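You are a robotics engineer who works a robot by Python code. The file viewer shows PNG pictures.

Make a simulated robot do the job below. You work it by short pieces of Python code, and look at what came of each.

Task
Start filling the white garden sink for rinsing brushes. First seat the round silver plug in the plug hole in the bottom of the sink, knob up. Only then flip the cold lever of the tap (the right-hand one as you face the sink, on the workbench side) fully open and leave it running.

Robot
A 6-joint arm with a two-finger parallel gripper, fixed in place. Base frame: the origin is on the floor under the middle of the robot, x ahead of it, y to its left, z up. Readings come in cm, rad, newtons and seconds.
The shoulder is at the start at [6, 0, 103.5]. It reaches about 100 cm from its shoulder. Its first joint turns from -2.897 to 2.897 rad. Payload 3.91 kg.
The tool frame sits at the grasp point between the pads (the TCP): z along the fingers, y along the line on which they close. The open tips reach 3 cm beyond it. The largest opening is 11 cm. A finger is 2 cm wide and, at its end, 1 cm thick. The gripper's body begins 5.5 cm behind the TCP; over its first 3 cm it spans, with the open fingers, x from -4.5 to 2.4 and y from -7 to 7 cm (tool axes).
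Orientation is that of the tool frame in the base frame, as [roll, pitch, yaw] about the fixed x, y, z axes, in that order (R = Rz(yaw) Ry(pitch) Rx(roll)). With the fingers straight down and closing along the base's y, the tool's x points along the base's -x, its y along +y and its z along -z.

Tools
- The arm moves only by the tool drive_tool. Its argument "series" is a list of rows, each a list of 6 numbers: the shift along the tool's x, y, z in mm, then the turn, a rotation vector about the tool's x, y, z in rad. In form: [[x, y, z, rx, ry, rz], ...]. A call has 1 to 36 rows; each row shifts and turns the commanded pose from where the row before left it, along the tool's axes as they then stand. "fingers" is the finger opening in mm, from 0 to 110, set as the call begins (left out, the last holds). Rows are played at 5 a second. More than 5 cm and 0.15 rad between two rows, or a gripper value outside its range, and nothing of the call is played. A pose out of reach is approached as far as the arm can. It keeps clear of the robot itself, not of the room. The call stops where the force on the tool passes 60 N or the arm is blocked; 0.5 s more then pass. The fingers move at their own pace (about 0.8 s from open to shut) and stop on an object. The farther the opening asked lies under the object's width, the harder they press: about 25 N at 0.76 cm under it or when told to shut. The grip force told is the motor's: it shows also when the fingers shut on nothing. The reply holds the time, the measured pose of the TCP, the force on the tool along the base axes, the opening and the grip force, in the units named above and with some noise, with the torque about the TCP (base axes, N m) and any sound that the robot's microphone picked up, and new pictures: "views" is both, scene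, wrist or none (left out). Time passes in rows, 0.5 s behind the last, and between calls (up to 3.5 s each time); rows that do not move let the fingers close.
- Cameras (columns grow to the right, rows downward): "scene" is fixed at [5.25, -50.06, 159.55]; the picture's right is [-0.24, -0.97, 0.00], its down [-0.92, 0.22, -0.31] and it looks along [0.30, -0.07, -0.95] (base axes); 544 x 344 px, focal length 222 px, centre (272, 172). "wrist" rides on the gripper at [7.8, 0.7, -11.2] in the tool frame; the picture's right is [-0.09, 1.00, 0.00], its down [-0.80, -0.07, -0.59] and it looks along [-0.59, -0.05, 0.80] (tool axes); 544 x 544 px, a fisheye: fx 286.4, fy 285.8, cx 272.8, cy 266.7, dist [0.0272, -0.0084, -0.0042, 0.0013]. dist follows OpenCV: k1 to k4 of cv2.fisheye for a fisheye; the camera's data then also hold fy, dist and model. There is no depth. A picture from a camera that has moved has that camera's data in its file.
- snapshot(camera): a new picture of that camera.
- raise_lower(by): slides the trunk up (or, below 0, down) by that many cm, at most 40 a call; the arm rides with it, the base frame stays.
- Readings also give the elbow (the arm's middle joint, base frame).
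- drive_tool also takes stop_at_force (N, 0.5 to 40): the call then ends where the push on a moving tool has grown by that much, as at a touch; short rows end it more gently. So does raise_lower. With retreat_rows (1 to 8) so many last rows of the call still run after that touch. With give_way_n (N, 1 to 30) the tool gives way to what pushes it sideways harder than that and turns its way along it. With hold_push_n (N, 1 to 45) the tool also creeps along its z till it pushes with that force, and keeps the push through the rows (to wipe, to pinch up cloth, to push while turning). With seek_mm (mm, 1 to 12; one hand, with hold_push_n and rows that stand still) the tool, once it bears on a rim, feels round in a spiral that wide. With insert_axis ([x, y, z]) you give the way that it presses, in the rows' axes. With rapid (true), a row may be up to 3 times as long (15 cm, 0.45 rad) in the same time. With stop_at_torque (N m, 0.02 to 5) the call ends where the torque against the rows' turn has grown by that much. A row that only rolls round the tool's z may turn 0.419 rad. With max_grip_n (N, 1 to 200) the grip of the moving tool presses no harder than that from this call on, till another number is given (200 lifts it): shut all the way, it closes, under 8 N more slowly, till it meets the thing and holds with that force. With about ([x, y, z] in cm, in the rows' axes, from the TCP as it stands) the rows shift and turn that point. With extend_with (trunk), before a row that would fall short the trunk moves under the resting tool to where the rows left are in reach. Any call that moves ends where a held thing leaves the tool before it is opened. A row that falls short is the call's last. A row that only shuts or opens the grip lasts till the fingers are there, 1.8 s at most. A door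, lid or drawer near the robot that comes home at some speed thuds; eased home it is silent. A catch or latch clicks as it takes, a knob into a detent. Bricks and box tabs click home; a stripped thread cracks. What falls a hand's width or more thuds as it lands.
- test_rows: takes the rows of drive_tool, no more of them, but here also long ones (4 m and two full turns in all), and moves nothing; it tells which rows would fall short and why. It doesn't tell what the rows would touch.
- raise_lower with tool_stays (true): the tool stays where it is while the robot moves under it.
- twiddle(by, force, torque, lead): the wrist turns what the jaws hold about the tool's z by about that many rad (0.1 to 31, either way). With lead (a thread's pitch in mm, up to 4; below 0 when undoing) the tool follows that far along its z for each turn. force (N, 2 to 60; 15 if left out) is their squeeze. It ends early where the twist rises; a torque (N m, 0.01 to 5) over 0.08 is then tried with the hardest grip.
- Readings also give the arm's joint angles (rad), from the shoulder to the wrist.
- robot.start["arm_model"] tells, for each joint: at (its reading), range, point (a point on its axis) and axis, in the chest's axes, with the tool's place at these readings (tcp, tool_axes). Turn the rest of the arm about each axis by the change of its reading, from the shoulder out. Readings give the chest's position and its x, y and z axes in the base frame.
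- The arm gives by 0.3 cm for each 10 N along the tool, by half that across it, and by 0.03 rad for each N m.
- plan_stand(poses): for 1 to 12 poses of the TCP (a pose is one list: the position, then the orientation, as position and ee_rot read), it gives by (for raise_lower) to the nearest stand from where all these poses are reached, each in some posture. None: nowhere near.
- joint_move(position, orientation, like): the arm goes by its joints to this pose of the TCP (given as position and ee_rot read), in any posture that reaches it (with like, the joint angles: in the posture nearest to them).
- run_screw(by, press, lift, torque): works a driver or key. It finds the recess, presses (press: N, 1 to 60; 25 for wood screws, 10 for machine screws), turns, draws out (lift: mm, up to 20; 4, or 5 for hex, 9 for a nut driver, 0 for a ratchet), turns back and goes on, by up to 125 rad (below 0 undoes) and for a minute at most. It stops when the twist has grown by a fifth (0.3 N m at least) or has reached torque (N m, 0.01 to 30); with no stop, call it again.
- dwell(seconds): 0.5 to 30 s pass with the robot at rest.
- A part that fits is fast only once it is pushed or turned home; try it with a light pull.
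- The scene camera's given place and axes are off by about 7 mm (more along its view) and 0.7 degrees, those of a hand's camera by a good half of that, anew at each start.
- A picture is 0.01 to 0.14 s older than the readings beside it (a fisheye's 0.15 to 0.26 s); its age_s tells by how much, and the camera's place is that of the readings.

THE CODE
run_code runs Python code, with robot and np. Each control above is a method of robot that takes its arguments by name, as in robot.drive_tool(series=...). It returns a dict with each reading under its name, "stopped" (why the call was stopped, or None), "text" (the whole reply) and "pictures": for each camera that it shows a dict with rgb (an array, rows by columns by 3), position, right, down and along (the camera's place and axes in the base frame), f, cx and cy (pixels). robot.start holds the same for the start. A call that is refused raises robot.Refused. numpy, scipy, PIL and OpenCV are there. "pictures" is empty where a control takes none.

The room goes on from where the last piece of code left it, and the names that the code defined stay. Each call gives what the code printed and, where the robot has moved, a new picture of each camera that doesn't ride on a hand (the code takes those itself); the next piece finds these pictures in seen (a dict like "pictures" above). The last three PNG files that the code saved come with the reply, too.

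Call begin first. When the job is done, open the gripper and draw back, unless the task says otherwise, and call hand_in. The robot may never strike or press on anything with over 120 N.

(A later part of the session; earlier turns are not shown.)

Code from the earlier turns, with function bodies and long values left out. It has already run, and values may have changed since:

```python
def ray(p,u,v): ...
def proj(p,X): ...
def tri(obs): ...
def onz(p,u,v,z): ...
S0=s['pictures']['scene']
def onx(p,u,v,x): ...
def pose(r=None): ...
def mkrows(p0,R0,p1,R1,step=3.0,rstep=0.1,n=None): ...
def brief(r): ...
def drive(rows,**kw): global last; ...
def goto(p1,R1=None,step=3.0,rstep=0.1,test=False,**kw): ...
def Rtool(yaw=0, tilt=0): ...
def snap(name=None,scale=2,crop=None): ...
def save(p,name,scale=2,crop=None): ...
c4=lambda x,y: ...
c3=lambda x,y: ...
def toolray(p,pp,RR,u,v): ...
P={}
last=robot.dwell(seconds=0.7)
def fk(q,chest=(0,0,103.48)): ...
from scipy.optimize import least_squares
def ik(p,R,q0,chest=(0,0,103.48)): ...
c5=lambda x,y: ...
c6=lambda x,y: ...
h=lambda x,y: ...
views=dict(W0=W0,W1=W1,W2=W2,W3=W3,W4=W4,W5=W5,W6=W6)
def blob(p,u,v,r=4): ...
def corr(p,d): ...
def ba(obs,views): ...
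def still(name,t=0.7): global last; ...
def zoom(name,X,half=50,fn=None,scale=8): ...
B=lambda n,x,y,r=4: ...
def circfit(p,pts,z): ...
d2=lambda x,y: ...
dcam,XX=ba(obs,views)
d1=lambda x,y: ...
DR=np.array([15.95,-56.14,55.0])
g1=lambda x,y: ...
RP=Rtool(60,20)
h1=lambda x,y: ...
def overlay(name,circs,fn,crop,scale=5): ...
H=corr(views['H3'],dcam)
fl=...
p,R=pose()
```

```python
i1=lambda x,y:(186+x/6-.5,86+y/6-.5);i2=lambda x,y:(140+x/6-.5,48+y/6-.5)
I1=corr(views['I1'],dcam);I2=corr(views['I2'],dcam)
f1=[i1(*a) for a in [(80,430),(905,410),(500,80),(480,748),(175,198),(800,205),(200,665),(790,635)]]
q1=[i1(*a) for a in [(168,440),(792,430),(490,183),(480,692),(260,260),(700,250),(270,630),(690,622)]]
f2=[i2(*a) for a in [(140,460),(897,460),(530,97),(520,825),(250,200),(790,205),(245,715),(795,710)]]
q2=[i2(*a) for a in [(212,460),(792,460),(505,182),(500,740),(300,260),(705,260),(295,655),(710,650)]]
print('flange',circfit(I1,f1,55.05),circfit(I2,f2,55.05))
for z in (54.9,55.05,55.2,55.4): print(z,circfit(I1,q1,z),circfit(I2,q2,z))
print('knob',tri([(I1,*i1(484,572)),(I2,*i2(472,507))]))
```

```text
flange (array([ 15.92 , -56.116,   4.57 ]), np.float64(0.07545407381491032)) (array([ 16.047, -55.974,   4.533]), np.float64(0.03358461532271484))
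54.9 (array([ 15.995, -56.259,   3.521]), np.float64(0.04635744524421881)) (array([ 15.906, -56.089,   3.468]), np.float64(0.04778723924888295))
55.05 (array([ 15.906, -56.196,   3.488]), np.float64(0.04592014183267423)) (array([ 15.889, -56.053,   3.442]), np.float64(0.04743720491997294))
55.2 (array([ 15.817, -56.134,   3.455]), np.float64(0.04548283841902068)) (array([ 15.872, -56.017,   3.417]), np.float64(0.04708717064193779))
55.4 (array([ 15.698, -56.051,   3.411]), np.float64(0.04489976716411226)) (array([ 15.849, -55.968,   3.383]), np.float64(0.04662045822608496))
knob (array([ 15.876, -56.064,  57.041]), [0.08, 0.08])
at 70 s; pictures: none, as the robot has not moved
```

```python
C=lambda n:corr(views[n],dcam)
print('tip',tri([(C('W2'),*h(572,553)),(C('G1'),*h(962,735)),(C('G2'),*h(1017,862))]))
print('lever root',tri([(C('G1'),*h(901,495)),(C('G2'),*h(957,580)),(C('W6'),*h(836,438)),(C('W4'),*h(843,512)),(C('W3'),*h(715,493))]))
print('cap',tri([(C('G1'),*h(868,475)),(C('G2'),*h(920,552)),(C('W6'),*h(809,431)),(C('W4'),*h(818,490)),(C('W5'),*h(778,555))]))
print('jug base',tri([(C('W2'),*h(152,460)),(C('W3'),*h(75,455)),(C('W6'),*h(140,590))]))
print('jug top',tri([(C('W2'),*h(128,580)),(C('W1'),*h(105,765))]))
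print('spout tip',tri([(C('W2'),*h(713,530)),(S0,319,184.5)]))
# wall seam planes
ns=[]
for n,a,b in (('W5',(516,490),(515,615)),('W6',(624,500),(636,605)),('G1',(527,480),(533,615)),('W4',(544,450),(555,610)),('W2',(466,480),(465,600))):
    o,d_=ray(C(n),*h(*a));o,e_=ray(C(n),*h(*b));d_=d_+e_;ns.append((o[:2],d_[:2]/np.linalg.norm(d_[:2])))
A=sum(np.eye(2)-np.outer(d,d) for o,d in ns);b=sum((np.eye(2)-np.outer(d,d))@o for o,d in ns);print('wall seam',np.linalg.solve(A,b))
goto([13,-52,74],Rtool(60,20),step=2.5,rstep=0.07)
goto([6,-51,94],Rtool(60,20),step=2.5)
RL=Rtool(52,53)
goto([4,-66,102],Rtool(52,40),step=2.5,rstep=0.07)
goto([3,-78,100],RL,test=True)
```

```text
tip (array([  8.401, -82.503,  99.418]), [0.1, 0.1, 0.18])
lever root (array([  9.596, -83.251,  91.857]), [0.08, 0.06, 0.05, 0.04, 0.04])
cap (array([  8.704, -83.351,  90.898]), [0.02, 0.13, 0.04, 0.08, 0.06])
jug base (array([-32.937, -75.879,  88.884]), [0.17, 0.26, 0.09])
jug top (array([-36.142, -79.641, 100.211]), [0.32, 0.32])
spout tip (array([ 16.339, -64.882, 105.786]), [0.13, 0.13])
wall seam [ -2.795 -91.25 ]
pos [12.81, -52.05, 74.14] rot [3.136, 0.346, 2.615] F [0.4, -0.3, 0.2] T [0.01, 0.0, 0.01] w 6.98 gf 0.1 stop None
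  j [1.449, 1.073, 0.0, 1.471, 0.649, 0.471, -1.489] elbow [10.2, -35.19, 128.44] chest [0.0, -0.28, 103.44]
  > joints allow a turn about the tool's z of: [4.363, -1.396]
pos [6.06, -51.12, 94.21] rot [-3.139, 0.349, 2.616] F [-0.1, 0.2, 0.7] T [0.01, 0.01, -0.01] w 6.98 gf 0.1 stop None
  j [1.571, 0.658, 0.0, 1.529, 0.417, 0.815, -1.312] elbow [5.8, -22.07, 140.26] chest [-0.04, -0.11, 103.54]
  > joints allow a turn about the tool's z of: [4.189, -1.571]
pos [4.18, -66.11, 101.68] rot [3.14, 0.698, 2.481] F [-0.4, 0.0, -0.1] T [-0.02, -0.04, 0.04] w 6.98 gf 0.1 stop None
  j [1.696, 0.796, 0.0, 1.08, 0.719, 0.997, -1.356] elbow [2.74, -26.79, 137.0] chest [-0.06, -0.16, 103.54]
  > joints allow a turn about the tool's z of: [4.363, -1.571]
every row is in reach
at 77 s; pictures: scene
```

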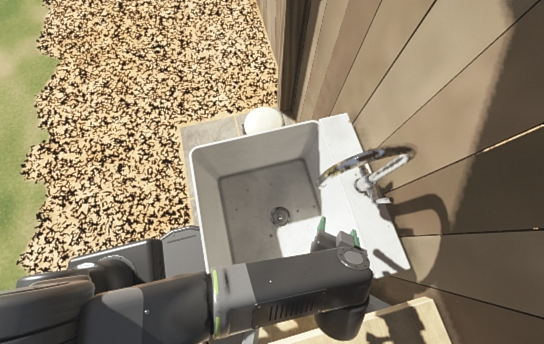

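```python
goto([2,-78,100],RL,step=2,rstep=0.06,fingers=60)
still('L1');save(views['L1'],'l1.png');zoom('L1',[9,-83.3,95],90,scale=6)
```

```text
pos [1.65, -77.79, 100.0] rot [-3.137, 0.934, 2.485] F [0.7, -0.6, -0.2] T [-0.02, 0.01, 0.0] w 5.98 gf 0.1 stop None
  j [1.763, 1.077, 0.0, 0.654, 0.934, 1.098, -1.421] elbow [-1.23, -34.8, 128.46] chest [-0.09, -0.26, 103.48]
  > joints allow a turn about the tool's z of: [4.363, -1.571]
L1 crop origin 181 110 pred [271.692 200.741]
at 80 s; pictures: scene, l1.png, L1z.png
```

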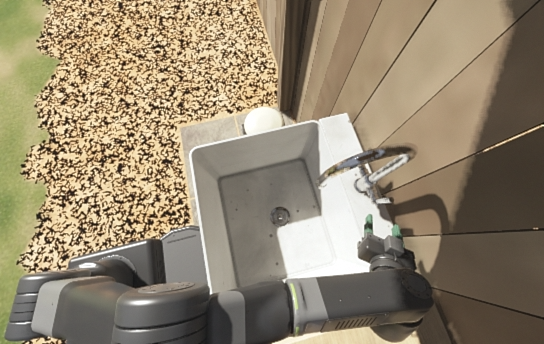

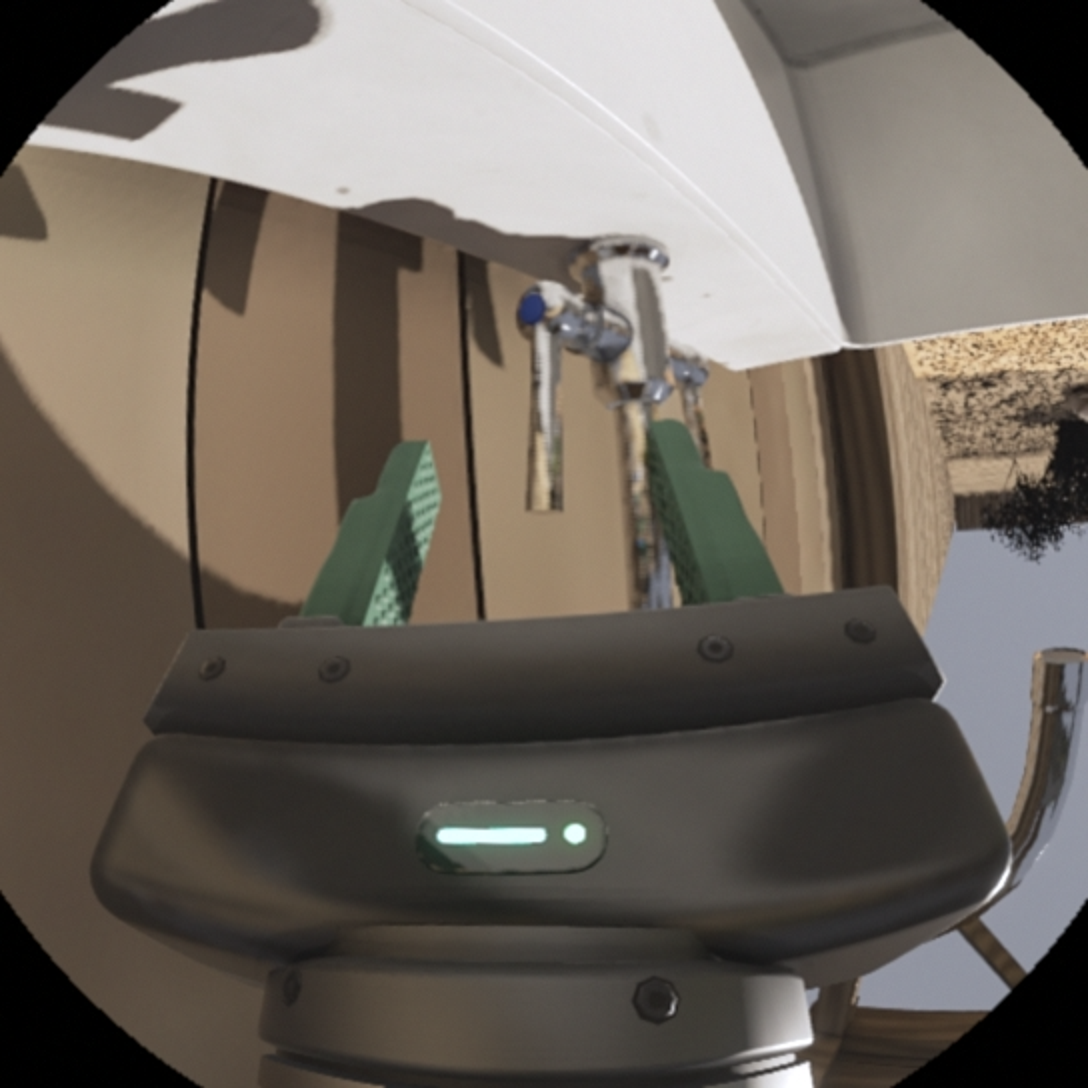

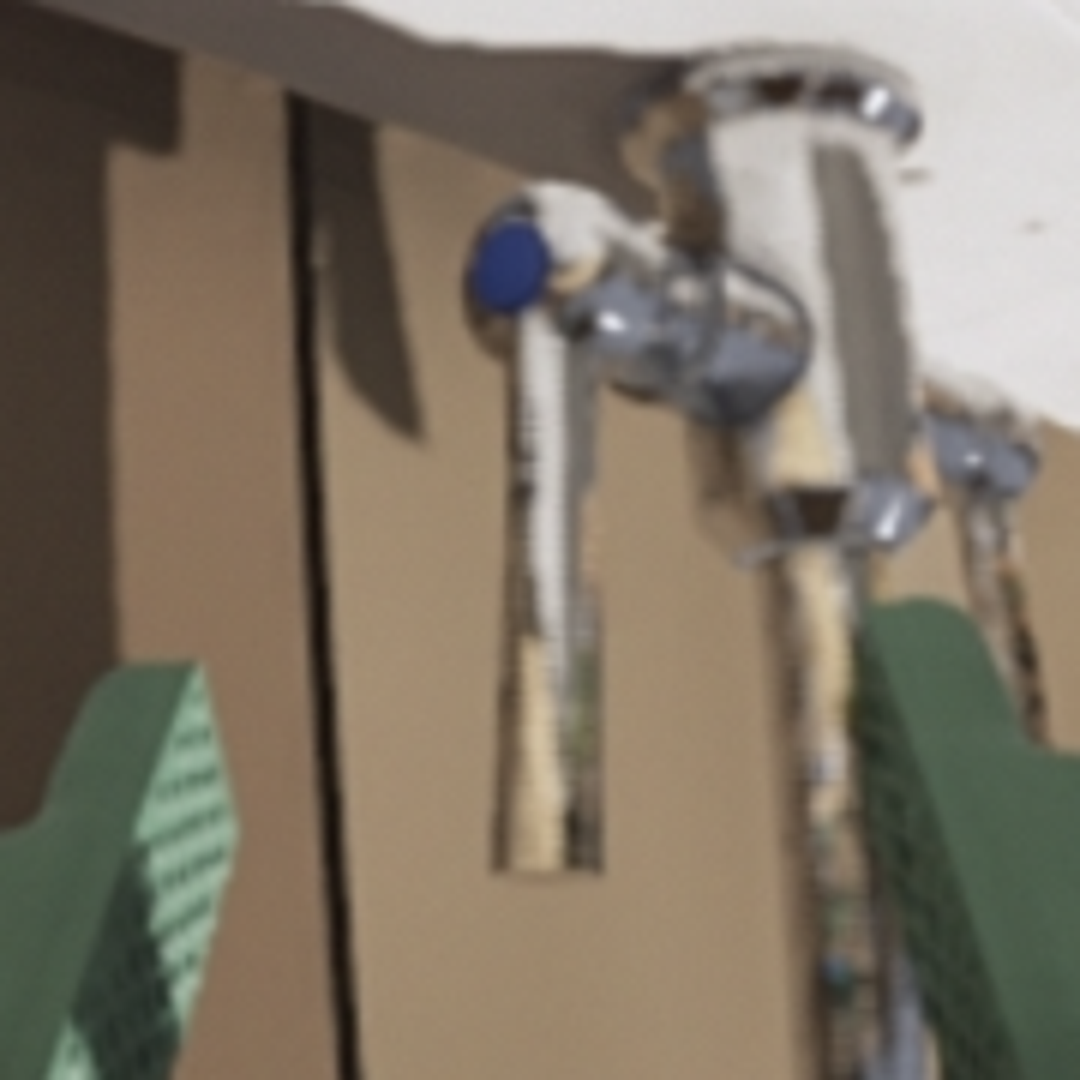

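```python
l1=lambda x,y:(181+x/6-.5,110+y/6-.5)
print('tip',tri([(C('W2'),*h(572,553)),(C('G1'),*h(962,735)),(C('G2'),*h(1017,862)),(C('L1'),*l1(548,873))]))
print('cap',tri([(C('G1'),*h(868,475)),(C('G2'),*h(920,552)),(C('W6'),*h(809,431)),(C('L1'),*l1(510,263))]))
for uv in [(652,421),(688,427),(703,468),(726,473),(745,515),(783,593),(428,442),(395,448),(377,493),(352,503),(330,552),(303,613)]:
    o,d=toolray(C('L1'),*P['L1'],*h(*uv)); print(uv,o+d*(1.05-o[0])/d[0])
```

```text
tip (array([  8.444, -82.816,  99.392]), [0.1, 0.06, 0.32, 0.3])
cap (array([  8.734, -83.353,  90.877]), [0.04, 0.11, 0.06, 0.02])
(652, 421) [1.05  3.318 2.758]
(688, 427) [1.05  4.204 2.279]
(703, 468) [1.05  4.112 0.152]
(726, 473) [ 1.05   4.593 -0.129]
(745, 515) [ 1.05   4.564 -1.799]
(783, 593) [ 1.05   4.612 -4.163]
(428, 442) [ 1.05  -2.743  2.605]
(395, 448) [ 1.05  -3.654  2.455]
(377, 493) [ 1.05  -3.582  0.175]
(352, 503) [ 1.05  -4.133 -0.171]
(330, 552) [ 1.05  -4.102 -2.037]
(303, 613) [ 1.05  -4.096 -3.882]
at 80 s; pictures: none, as the robot has not moved
```

```python
from scipy.optimize import brentq
HUB=np.array([9.7,-83.3,90.9])
def leverpts(th):
    r=np.linspace(1.3,8.5,145);u=np.array([0,np.sin(th),np.cos(th)])
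    return HUB+np.outer(r,u)+np.outer(-r*1.25/8.5,[1,0,0]),r
boxes=[(np.array([-1,-.95,0]),np.array([1,.95,2.9])),(np.array([-1.05,-1.4,-5.5]),np.array([1.05,1.4,0]))]
def gap(tcp,R,th):
    L,r=leverpts(th);T=(L-tcp)@R;best=None
    for lo,hi in boxes:
        c=np.clip(T,lo,hi);d=np.linalg.norm(T-c,axis=1);i=d.argmin()
        if best is None or d[i]<best[0]: best=(d[i],r[i],c[i],R@(T[i]-c[i])/max(d[i],1e-9))
    return best
def tcp_for(th,R,X=8.2,rc=6.6):
    u=np.array([0,np.sin(th),np.cos(th)]);t=np.array([0,np.cos(th),-np.sin(th)]);a=rc
    for _ in range(8):
        f=lambda b:gap(np.array([X,HUB[1],HUB[2]])+a*u+b*t,R,th)[0]-0.65
        b=-7
        while f(b+0.2)>0 and b<3: b+=0.2
        b=brentq(f,b,b+0.2);tcp=np.array([X,HUB[1],HUB[2]])+a*u+b*t;g=gap(tcp,R,th);a+=0.7*(rc-g[1])
    return tcp,g,t
path={}
for d in range(0,101,10):
    tcp,g,t=tcp_for(np.radians(d),RL);path[d]=tcp
    q,e=ik(tcp,RL,last['joint angles'])
    print(d,tcp,'r',round(g[1],2),'c_tool',g[2],'n',g[3],'n.t',round(g[3]@t,2),'q',q[[3,4,5]],round(e,2))
corn=np.array([[x,y,z] for x in (-4.5,2.4) for y in (-5.6,5.6) for z in (-5.5,-10)])
print((corn@RL.T).min(0),(corn@RL.T).max(0))
```

```text
0 [  8.2   -85.483  95.4  ] r 6.6 c_tool [-1.05   1.4   -2.004] n [0.663 0.744 0.085] n.t 0.74 q [0.283 0.85  1.095] 0.0
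10 [  8.2  -84.34  98.07] r 6.6 c_tool [ 1.05   1.4   -0.339] n [ 0.582  0.811 -0.054] n.t 0.81 q [0.351 0.851 1.095] 0.0
20 [  8.2   -83.188  97.994] r 6.6 c_tool [ 1.05   1.4   -0.184] n [ 0.433  0.865 -0.254] n.t 0.9 q [0.426 0.867 1.072] 0.0
30 [  8.2   -82.044  97.755] r 6.6 c_tool [1.05 1.4  0.  ] n [ 0.255  0.849 -0.463] n.t 0.97 q [0.494 0.884 1.049] 0.0
40 [  8.2   -81.052  97.173] r 6.6 c_tool [1.05 1.4  0.  ] n [ 0.255  0.773 -0.582] n.t 0.97 q [0.552 0.902 1.028] 0.0
50 [  8.2   -80.16   96.445] r 6.6 c_tool [1.05 1.4  0.  ] n [ 0.255  0.652 -0.715] n.t 0.97 q [0.601 0.92  1.008] 0.0
60 [  8.2   -78.381  96.211] r 6.6 c_tool [1.    0.95  1.151] n [-0.47   0.375 -0.799] n.t 0.88 q [0.688 0.945 0.983] 0.0
70 [  8.2   -75.478  96.278] r 6.6 c_tool [ 1.   -0.95  2.9 ] n [-0.364  0.283 -0.888] n.t 0.93 q [0.817 0.983 0.952] 0.0
80 [  8.2  -75.08  95.19] r 6.6 c_tool [ 1.   -0.95  2.9 ] n [-0.364  0.129 -0.922] n.t 0.93 q [0.836 0.999 0.939] 0.0
90 [  8.2   -74.88   94.049] r 6.6 c_tool [ 1.   -0.95  2.9 ] n [-0.364 -0.025 -0.931] n.t 0.93 q [0.846 1.012 0.929] 0.0
100 [  8.2   -74.862  92.888] r 6.6 c_tool [ 1.   -0.95  2.9 ] n [-0.364 -0.207 -0.908] n.t 0.93 q [0.848 1.024 0.92 ] 0.0
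[-10.879  -3.376   1.393] [ 2.12  10.219  9.612]
at 80 s; pictures: none, as the robot has not moved
```

```python
zt=RL[:,2]
A0=np.array([8.2,-86.2,97.9])
print('gap at start',gap(A0,RL,0)[0]-0.65, ik(A0,RL,last['joint angles']))
drive([[0]*6]*5,fingers=0,max_grip_n=15)
goto(A0-7*zt,RL,step=1.5,stop_at_force=6)
still('L2');save(views['L2'],'l2.png')
goto(A0,RL,test=True)
```

```text
gap at start 0.3891465542909128 (array([ 1.652,  1.325,  0.   ,  0.213,  0.825,  1.139, -1.166]), np.float64(3.283368786875898e-14))
pos [1.63, -77.82, 100.03] rot [3.141, 0.929, 2.48] F [0.1, -0.4, 0.3] T [0.0, -0.01, 0.01] w 0.01 gf 0.2 stop None
  j [1.763, 1.077, 0.0, 0.651, 0.929, 1.101, -1.412] elbow [-1.23, -34.8, 128.46] chest [-0.09, -0.27, 103.48]
  > mean force: [0.0, -0.14, 0.14]
  > joints allow a turn about the tool's z of: [4.363, -1.571]
pos [4.03, -82.66, 102.28] rot [-3.141, 0.92, 2.472] F [0.4, 0.0, 0.0] T [0.01, -0.01, 0.03] w 0.01 gf 0.2 stop None
  j [1.712, 1.173, 0.0, 0.4, 0.848, 1.157, -1.236] elbow [0.47, -37.26, 124.89] chest [-0.08, -0.3, 103.48]
  > joints allow a turn about the tool's z of: [4.189, -1.745]
every row is in reach
at 86 s; pictures: scene, l2.png
```

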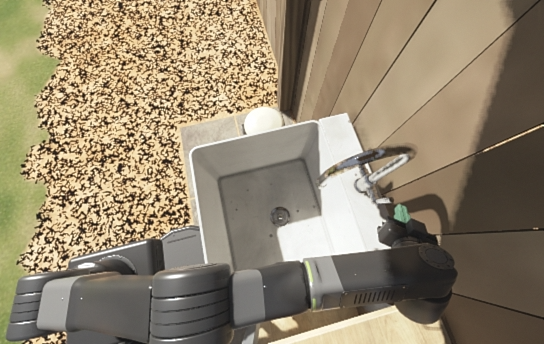

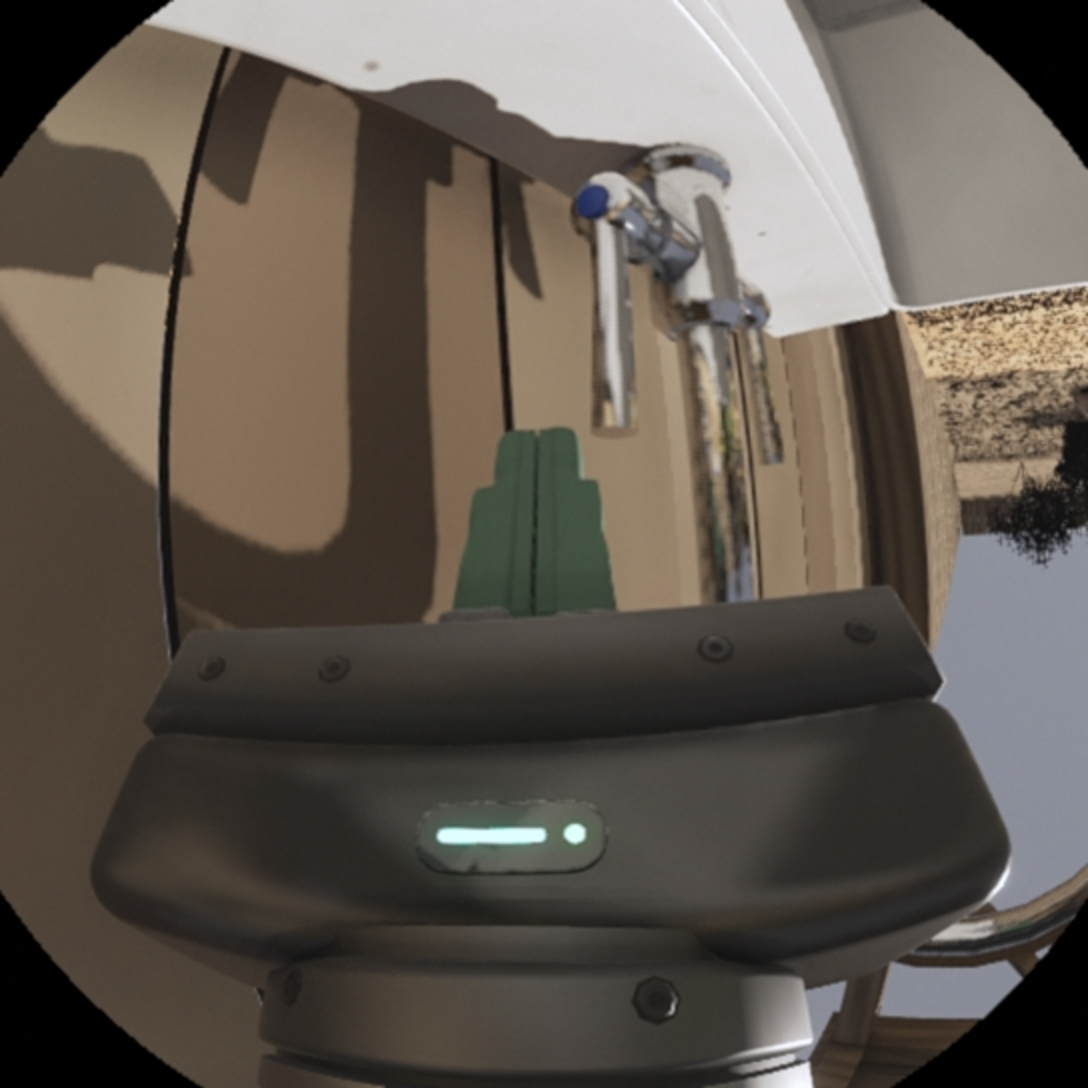

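```python
p,R=pose()
goto(A0,RL,step=0.5,stop_at_force=4)
still('L3');save(views['L3'],'l3.png');brief(last)
print('gap',gap(*P['L3'],0)[0]-0.65)
```

```text
pos [8.34, -86.28, 97.76] rot [3.134, 0.927, 2.477] F [0.0, -0.3, -0.8] T [-0.01, 0.0, 0.01] w 0.01 gf 0.1 stop None
  j [1.653, 1.312, 0.0, 0.234, 0.834, 1.134, -1.178] elbow [3.01, -40.37, 119.17] chest [-0.07, -0.3, 103.48]
  > joints allow a turn about the tool's z of: [4.189, -1.745]
pos [8.32, -86.28, 97.77] rot [3.134, 0.927, 2.477] F [-0.3, 0.2, -0.2] T [0.03, 0.02, 0.01] w 0.01 gf 0.1 stop None
  j [1.653, 1.312, 0.0, 0.234, 0.834, 1.134, -1.178] elbow [3.01, -40.37, 119.17] chest [-0.07, -0.3, 103.48]
  > mean force: [0.09, 0.03, 0.04]
gap 0.3938349208159341
at 91 s; pictures: scene, l3.png
```

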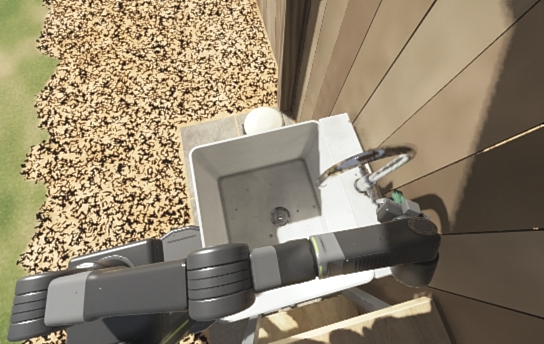

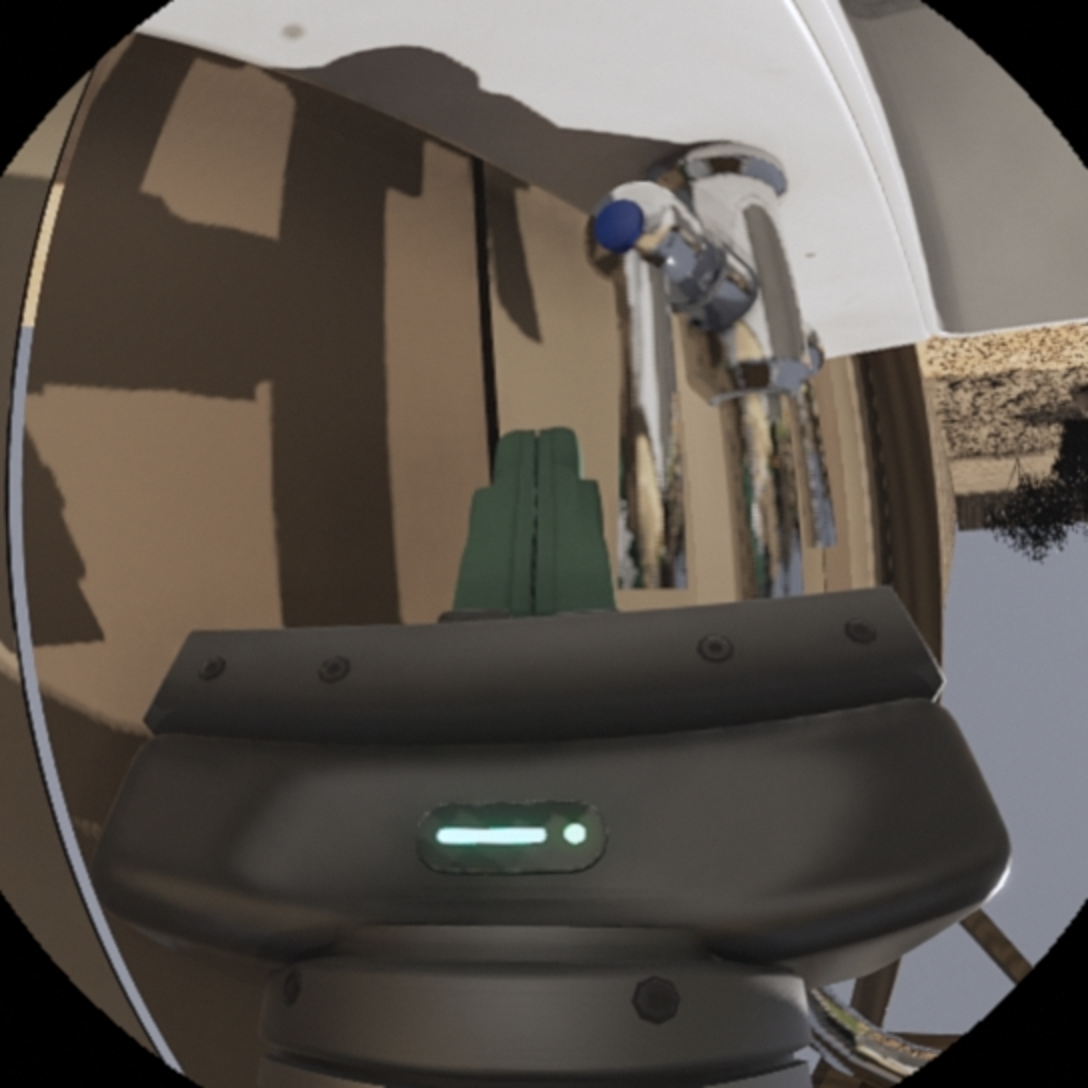

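```python
def follow(pts,step=0.3,**kw):
    p,R=pose();rows=[]
    for q in pts:
        rows+=mkrows(p,R,np.array(q,float),R,step);p=np.array(q,float)
    assert len(rows)<=36,len(rows)
    return drive(rows,**kw)
follow([[8.2,-85.3,97.9],[8.2,-84.34,97.95],[8.2,-83.19,97.9]],stop_at_force=10)
still('L4');save(views['L4'],'l4.png');brief(last)
```

```text
pos [7.99, -83.31, 97.84] rot [-3.134, 0.93, 2.483] F [-2.2, -7.6, -1.1] T [-0.09, 0.0, 0.04] w 0.01 gf 0.1 stop None
  j [1.662, 1.208, 0.0, 0.45, 0.88, 1.059, -1.283] elbow [2.5, -38.15, 123.72] chest [-0.08, -0.32, 103.55]
  > joints allow a turn about the tool's z of: [4.189, -1.745]
pos [7.99, -83.29, 97.83] rot [-3.134, 0.93, 2.484] F [-2.6, -7.0, -0.2] T [-0.1, 0.05, 0.02] w 0.01 gf 0.1 stop None
  j [1.662, 1.206, 0.0, 0.45, 0.88, 1.059, -1.283] elbow [2.5, -38.15, 123.72] chest [-0.08, -0.32, 103.55]
  > mean force: [-2.59, -7.28, -0.84]
at 94 s; pictures: scene, l4.png
```

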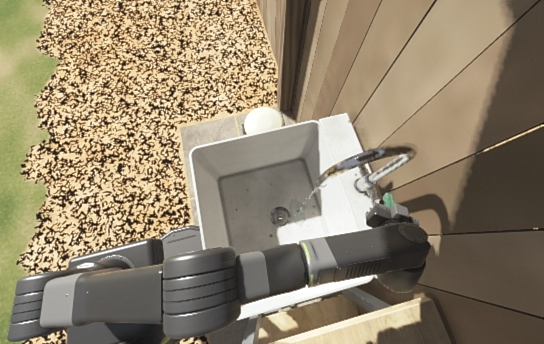

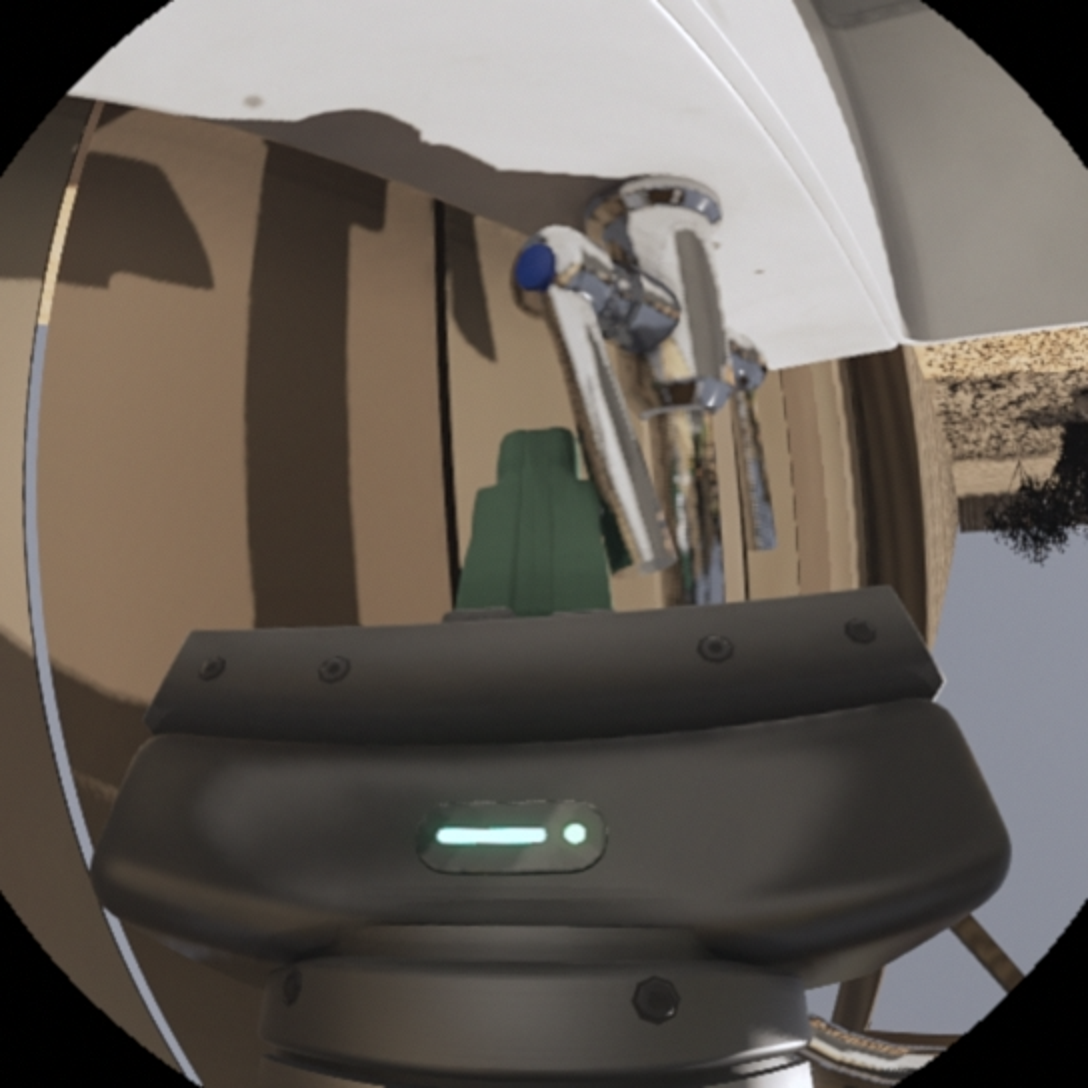

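```python
path={}
for d in range(30,111,5):
    X=np.interp(d,[45,70],[8.1,7.8]);tcp,g,t=tcp_for(np.radians(d),RL,X=X,rc=6.5);path[d]=tcp;print(d,tcp,g[2],g[3])
follow([path[d] for d in (30,40,50,55,60,65)],step=0.35,stop_at_force=12)
still('L5',0.5);save(views['L5'],'l5.png');brief(last)
```

```text
30 [  8.1   -82.073  97.617] [1.05 1.4  0.  ] [ 0.431  0.817 -0.383]
35 [  8.1   -81.567  97.365] [1.05 1.4  0.  ] [ 0.431  0.774 -0.465]
40 [  8.1   -81.084  97.069] [1.05 1.4  0.  ] [ 0.431  0.723 -0.54 ]
45 [  8.1   -80.63   96.729] [1.05 1.4  0.  ] [ 0.431  0.668 -0.607]
50 [  8.04  -80.152  96.39 ] [1.    0.95  1.573] [-0.282  0.577 -0.766]
55 [  7.98  -78.721  96.791] [1.    0.95  1.416] [-0.366  0.496 -0.788]
60 [  7.92  -78.261  96.431] [1.    0.95  1.602] [-0.453  0.397 -0.798]
65 [  7.86  -76.338  96.733] [ 1.  -0.3  2.9] [-0.434  0.339 -0.834]
70 [  7.8   -76.094  96.247] [ 1.    -0.284  2.9  ] [-0.357  0.279 -0.892]
75 [  7.8   -75.802  95.738] [ 1.   -0.38  2.9 ] [-0.266  0.208 -0.941]
80 [  7.8   -75.575  95.204] [ 1.    -0.462  2.9  ] [-0.188  0.147 -0.971]
85 [  7.8   -75.382  94.655] [ 1.    -0.556  2.9  ] [-0.1    0.078 -0.992]
90 [  7.8   -75.225  94.094] [ 1.   -0.66  2.9 ] [-0.001  0.001 -1.   ]
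95 [  7.8   -75.14   93.524] [ 1.    -0.746  2.9  ] [ 0.081 -0.063 -0.995]
100 [  7.8   -75.094  92.95 ] [ 1.    -0.841  2.9  ] [ 0.17  -0.133 -0.976]
105 [  7.8   -75.089  92.373] [ 1.    -0.942  2.9  ] [ 0.266 -0.208 -0.941]
110 [  7.8   -75.193  91.815] [ 1.   -0.95  2.9 ] [ 0.274 -0.3   -0.914]
pos [8.08, -76.1, 96.9] rot [3.141, 0.931, 2.479] F [2.0, -3.0, 1.9] T [-0.09, -0.07, -0.03] w 0.01 gf 0.8 stop None
  j [1.681, 1.047, 0.0, 0.801, 0.983, 0.963, -1.477] elbow [2.15, -34.3, 129.32] chest [-0.11, -0.29, 103.49]
  > joints allow a turn about the tool's z of: [4.363, -1.396]
pos [8.08, -76.09, 96.9] rot [3.141, 0.934, 2.481] F [1.8, -2.4, 1.0] T [-0.05, -0.08, -0.01] w 0.01 gf 0.6 stop None
  j [1.681, 1.047, 0.0, 0.801, 0.983, 0.963, -1.477] elbow [2.15, -34.3, 129.32] chest [-0.11, -0.29, 103.49]
  > mean force: [1.54, -2.54, 2.28]
at 104 s; pictures: scene, l5.png
```

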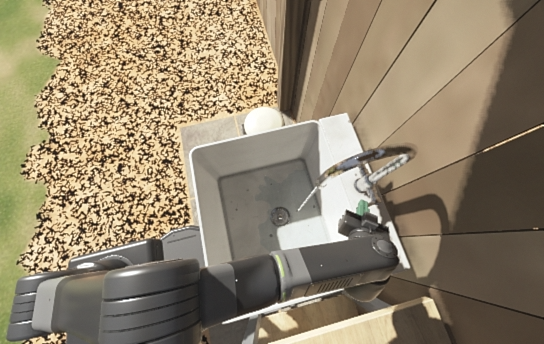

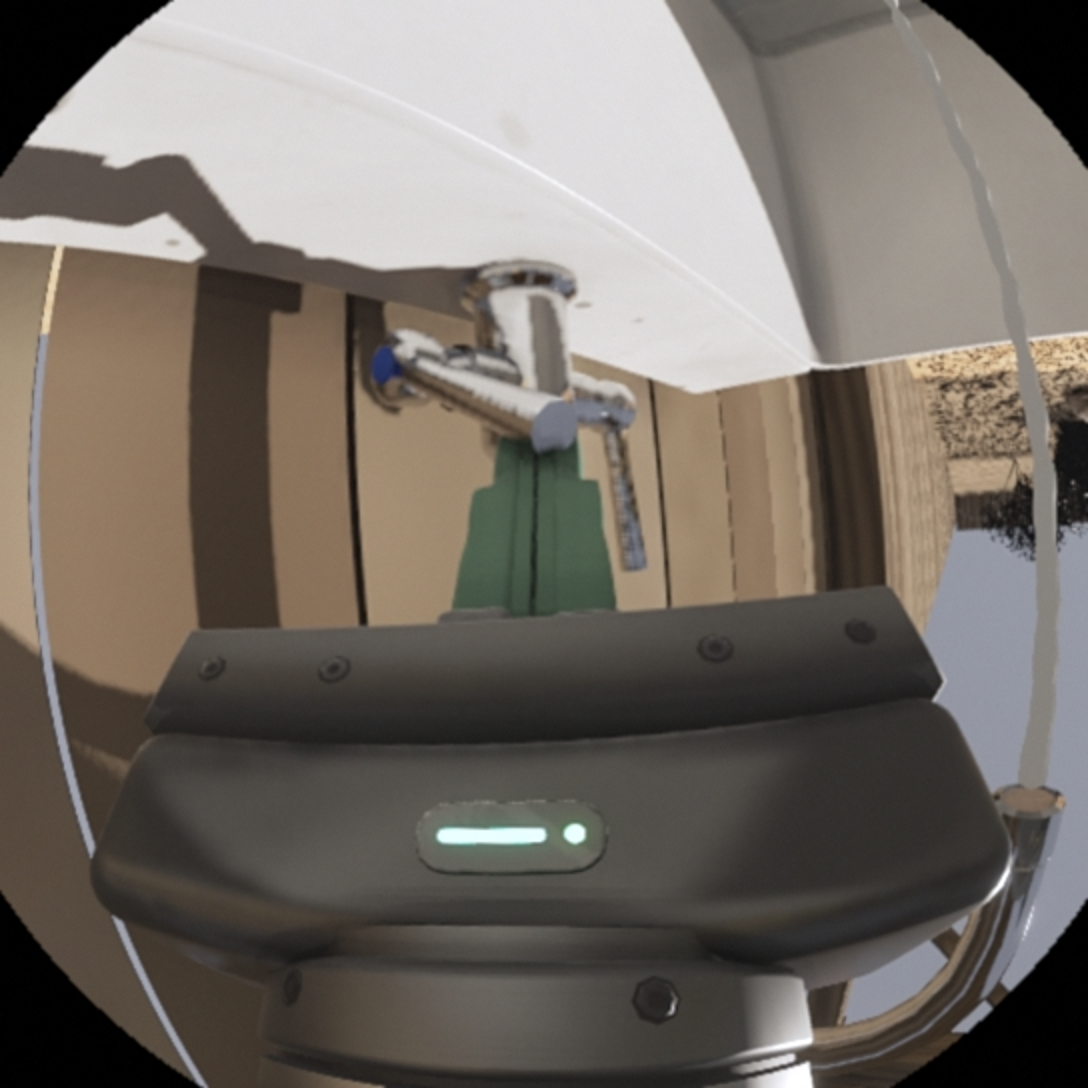

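```python
follow([path[d]+[0,-0.3,0] for d in (70,80,90,100,110)],step=0.2,stop_at_force=11)
still('L6',0.5);save(views['L6'],'l6.png');brief(last)
f=lambda th:gap(*P['L6'],np.radians(th))[0]-0.65
print([(t,round(f(t),2)) for t in range(70,115,5)])
```

```text
pos [7.86, -75.7, 94.73] rot [-3.138, 0.938, 2.484] F [2.1, -2.8, 1.7] T [-0.1, -0.04, 0.01] w 0.01 gf 0.0 stop stopped in row 17: the force on the tool changed by as much as was asked; the commanded pose now lies on the row's line, as far along as the tool got
  j [1.686, 1.072, 0.0, 0.824, 1.016, 0.944, -1.532] elbow [1.7, -34.98, 128.48] chest [-0.11, -0.28, 103.48]
  > joints allow a turn about the tool's z of: [4.538, -1.396]
  > stopped in row 17: the force on the tool changed by as much as was asked; the commanded pose now lies on the row's line, as far along as the tool got
pos [8.02, -75.6, 94.7] rot [-3.138, 0.938, 2.487] F [2.5, -1.9, 3.8] T [-0.12, -0.14, 0.02] w 0.01 gf 0.1 stop None
  j [1.688, 1.07, 0.0, 0.826, 1.018, 0.944, -1.536] elbow [1.7, -34.98, 128.48] chest [-0.1, -0.28, 103.49]
  > mean force: [2.31, -2.24, 2.94]
[(70, np.float64(-0.65)), (75, np.float64(-0.65)), (80, np.float64(-0.41)), (85, np.float64(0.11)), (90, np.float64(0.63)), (95, np.float64(1.14)), (100, np.float64(1.63)), (105, np.float64(2.11)), (110, np.float64(2.57))]
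at 112 s; pictures: scene, l6.png
```

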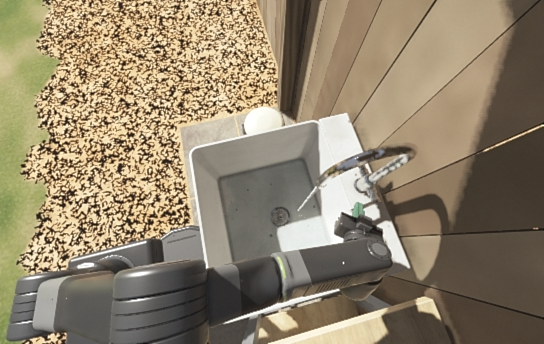

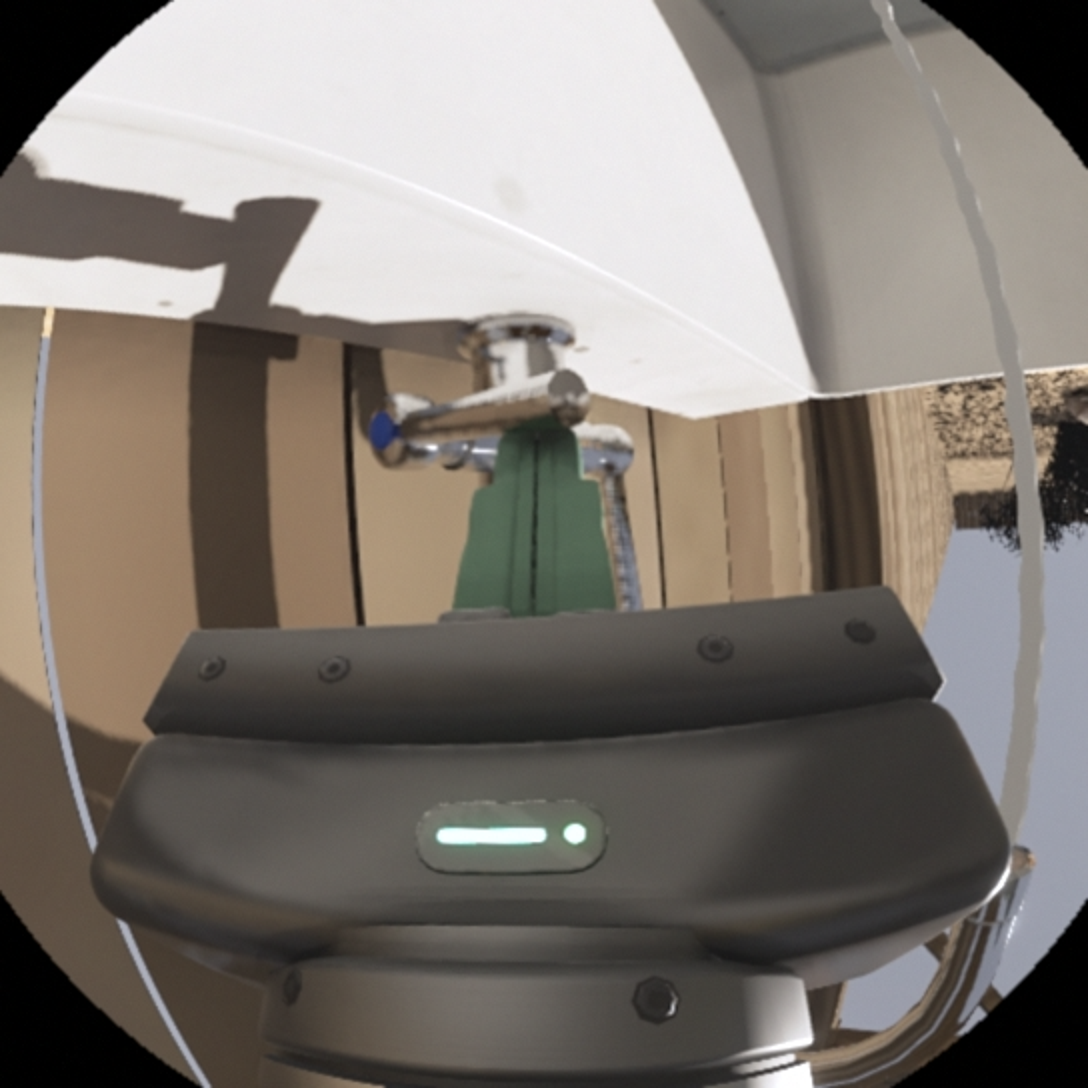

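```python
def angle(name,uv):
    o,d=ray(C(name),*uv);X=o+d*(8.45-o[0])/d[0];v=X-HUB
    s=least_squares(lambda t:proj(C(name),HUB+[-1.25,8.5*np.sin(t[0]),8.5*np.cos(t[0])])-uv,[1.5])
    return X,np.degrees(np.arctan2(v[1],v[2])),np.hypot(v[1],v[2]),np.degrees(s.x),s.fun
print(angle('L5',h(555,425)));print(angle('L6',h(569,397)))
for i in range(6):
    p,R=pose()
    r=robot.drive_tool(series=[list(R.T@np.array([0,0.2,-1.0]))+[0,0,0]]+[[0]*6]*2);last=r
    print(r['position'],[l for l in r['text'].split('\n') if 'mean' in l],r['contact_force'])
    if r['contact_force'][2]>14: break
P['L7']=pose();views['L7']=snap();save(views['L7'],'l7.png',6,(170,140,350,290))
save(views['L6'],'l6z.png',6,(170,140,350,290))
```

```text
(array([  8.45 , -75.541,  94.602]), np.float64(64.49171332261841), np.float64(8.597470393637414), array([64.454]), array([-1.479, -0.401]))
(array([  8.45 , -74.753,  91.795]), np.float64(84.02048207145846), np.float64(8.593350100958173), array([84.097]), array([-1.501, -0.006]))
[8.01, -75.6, 94.69] ['mean force: [2.04, -0.76, 5.07]'] [1.9, -0.7, 4.7]
[8.0, -75.6, 94.69] ['mean force: [1.57, 0.06, 6.55]'] [2.3, -0.3, 6.7]
[8.01, -75.58, 94.69] ['mean force: [1.75, -2.04, 8.65]'] [2.1, -1.7, 8.9]
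[8.01, -75.58, 94.68] ['mean force: [2.03, -1.86, 10.69]'] [1.4, -2.2, 9.8]
[8.01, -75.58, 94.68] ['mean force: [2.23, -1.53, 12.3]'] [3.0, -1.3, 12.3]
[8.01, -75.55, 94.66] ['mean force: [3.66, -3.68, 16.33]'] [3.6, -3.6, 16.8]
at 116 s; pictures: scene, l7.png, l6z.png
```

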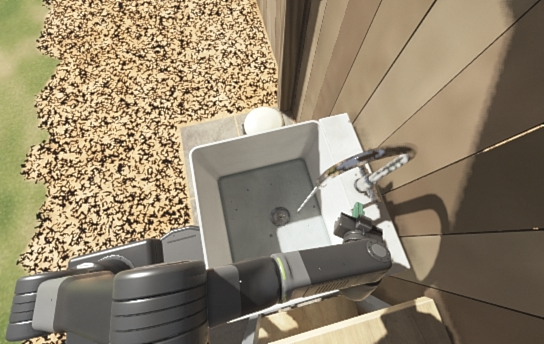

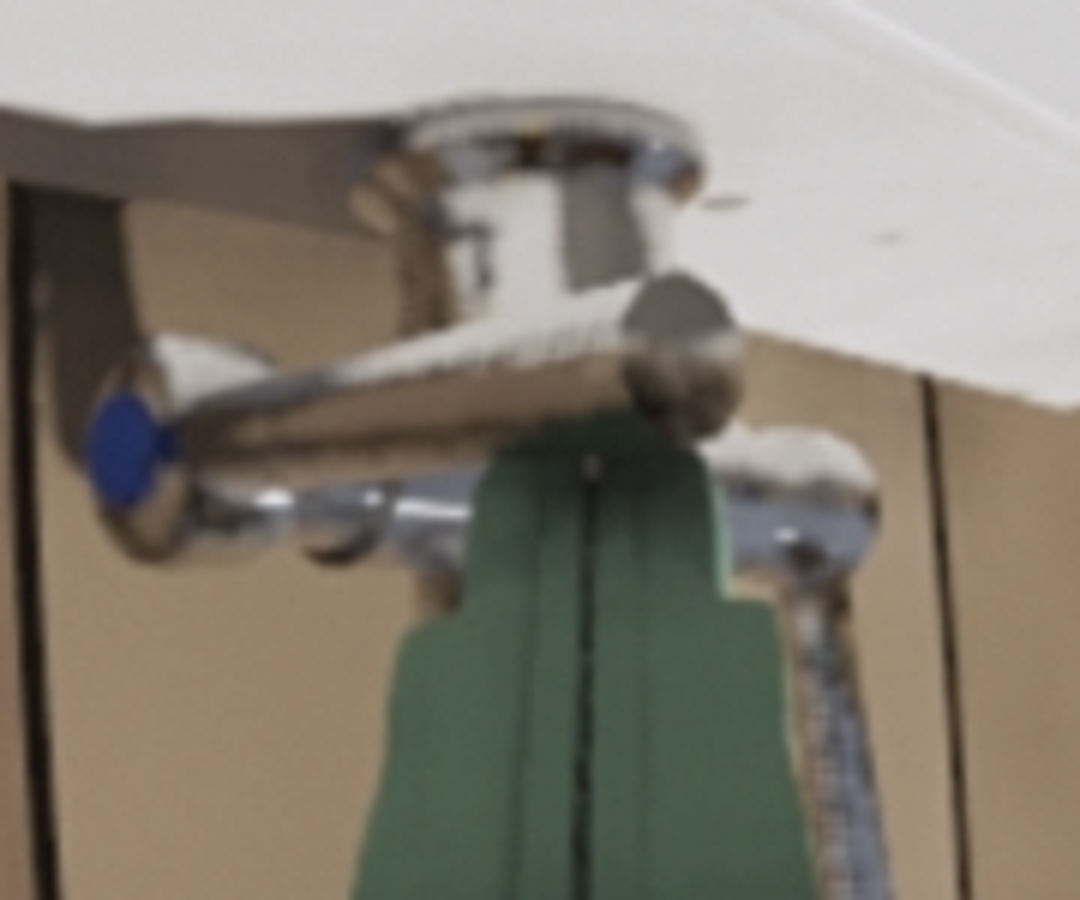

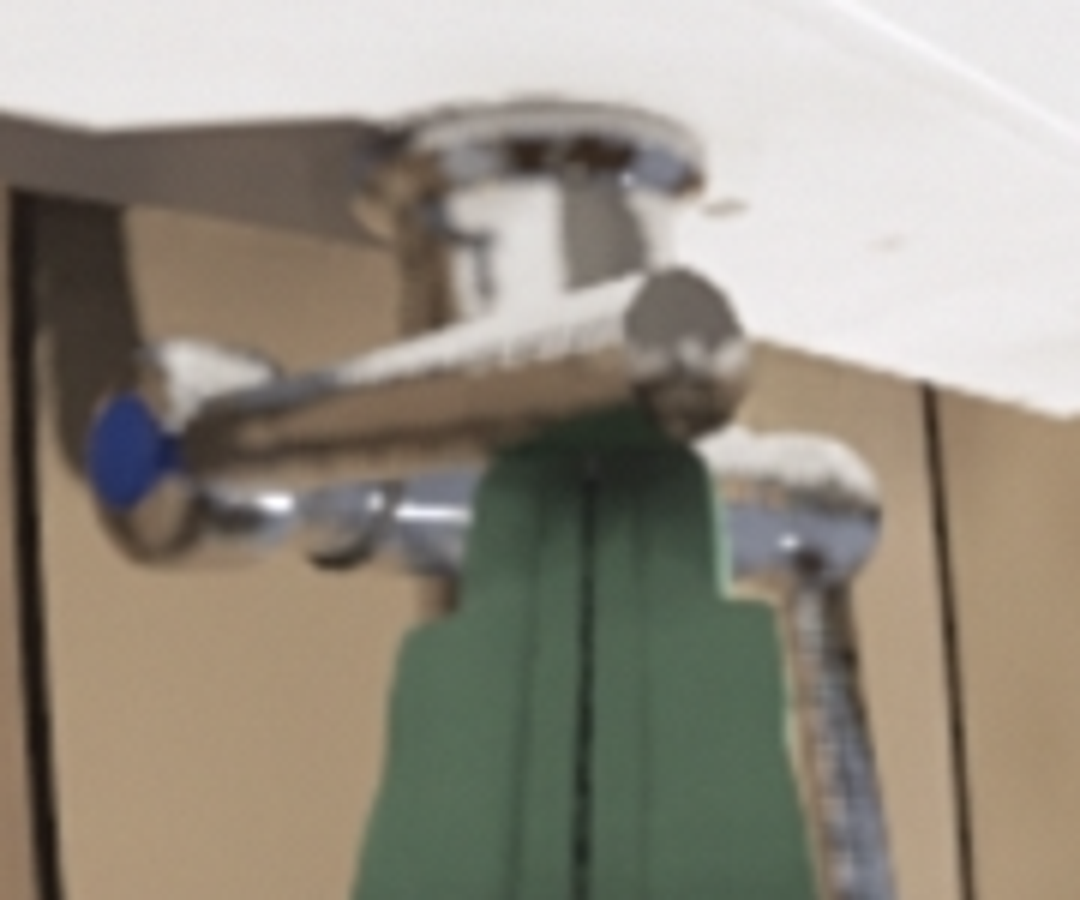

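```python
p,R=pose()
goto(p+[-1,0.3,3.5],R,step=0.7)
goto([2,-73,101],RL,step=1.5)
drive([[0]*6]*3,fingers=110,max_grip_n=200)
still('M1',0.5);save(views['M1'],'m1.png')
print(proj(C('M1'),[8.45,-74.75,91.8])*2)
goto([2,-60,104],Rtool(35,30),step=2.5,rstep=0.08)
goto([8,-44,110],Rtool(10,22),step=2.5,rstep=0.08)
still('M2',0.5);save(views['M2'],'m2.png')
```

```text
pos [6.84, -75.25, 97.49] rot [3.14, 0.929, 2.481] F [-0.1, -0.1, 1.0] T [0.02, 0.0, -0.02] w 0.01 gf 0.2 stop None
  j [1.7, 1.026, 0.0, 0.827, 0.983, 0.981, -1.491] elbow [1.52, -33.86, 129.98] chest [-0.05, -0.32, 103.49]
  > joints allow a turn about the tool's z of: [4.363, -1.396]
pos [2.04, -73.0, 101.13] rot [-3.139, 0.923, 2.483] F [-0.1, 0.3, 0.7] T [-0.01, 0.03, 0.0] w 0.01 gf 0.1 stop None
  j [1.773, 0.956, 0.0, 0.857, 0.96, 1.058, -1.497] elbow [-0.29, -31.48, 132.0] chest [-0.08, -0.29, 103.49]
  > joints allow a turn about the tool's z of: [4.363, -1.396]
pos [2.15, -73.11, 101.15] rot [3.135, 0.924, 2.478] F [0.4, -0.1, -0.7] T [0.02, 0.0, -0.01] w 11.01 gf 0.0 stop None
  j [1.773, 0.96, 0.0, 0.852, 0.96, 1.065, -1.491] elbow [-0.28, -31.72, 132.33] chest [-0.06, -0.31, 103.49]
  > mean force: [-0.08, -0.04, 0.37]
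  > joints allow a turn about the tool's z of: [4.363, -1.396]
[596.736 270.525]
pos [2.07, -59.91, 103.75] rot [-3.132, 0.527, 2.183] F [0.4, 1.0, 0.4] T [-0.02, -0.01, 0.03] w 11.01 gf 0.1 stop None
  j [1.642, 0.614, 0.0, 1.318, 0.435, 0.827, -0.916] elbow [4.35, -20.67, 141.4] chest [-0.11, -0.23, 103.54]
  > joints allow a turn about the tool's z of: [3.84, -2.094]
pos [8.01, -44.07, 110.4] rot [-3.138, 0.381, 1.747] F [0.5, 0.4, 0.3] T [0.01, -0.02, 0.0] w 11.01 gf 0.0 stop None
  j [1.37, 0.206, 0.0, 1.723, -0.016, 0.831, 0.033] elbow [6.48, -3.95, 146.51] chest [-0.04, -0.14, 103.59]
  > joints allow a turn about the tool's z of: [2.967, -2.967]
at 126 s; pictures: scene, m1.png, m2.png
```

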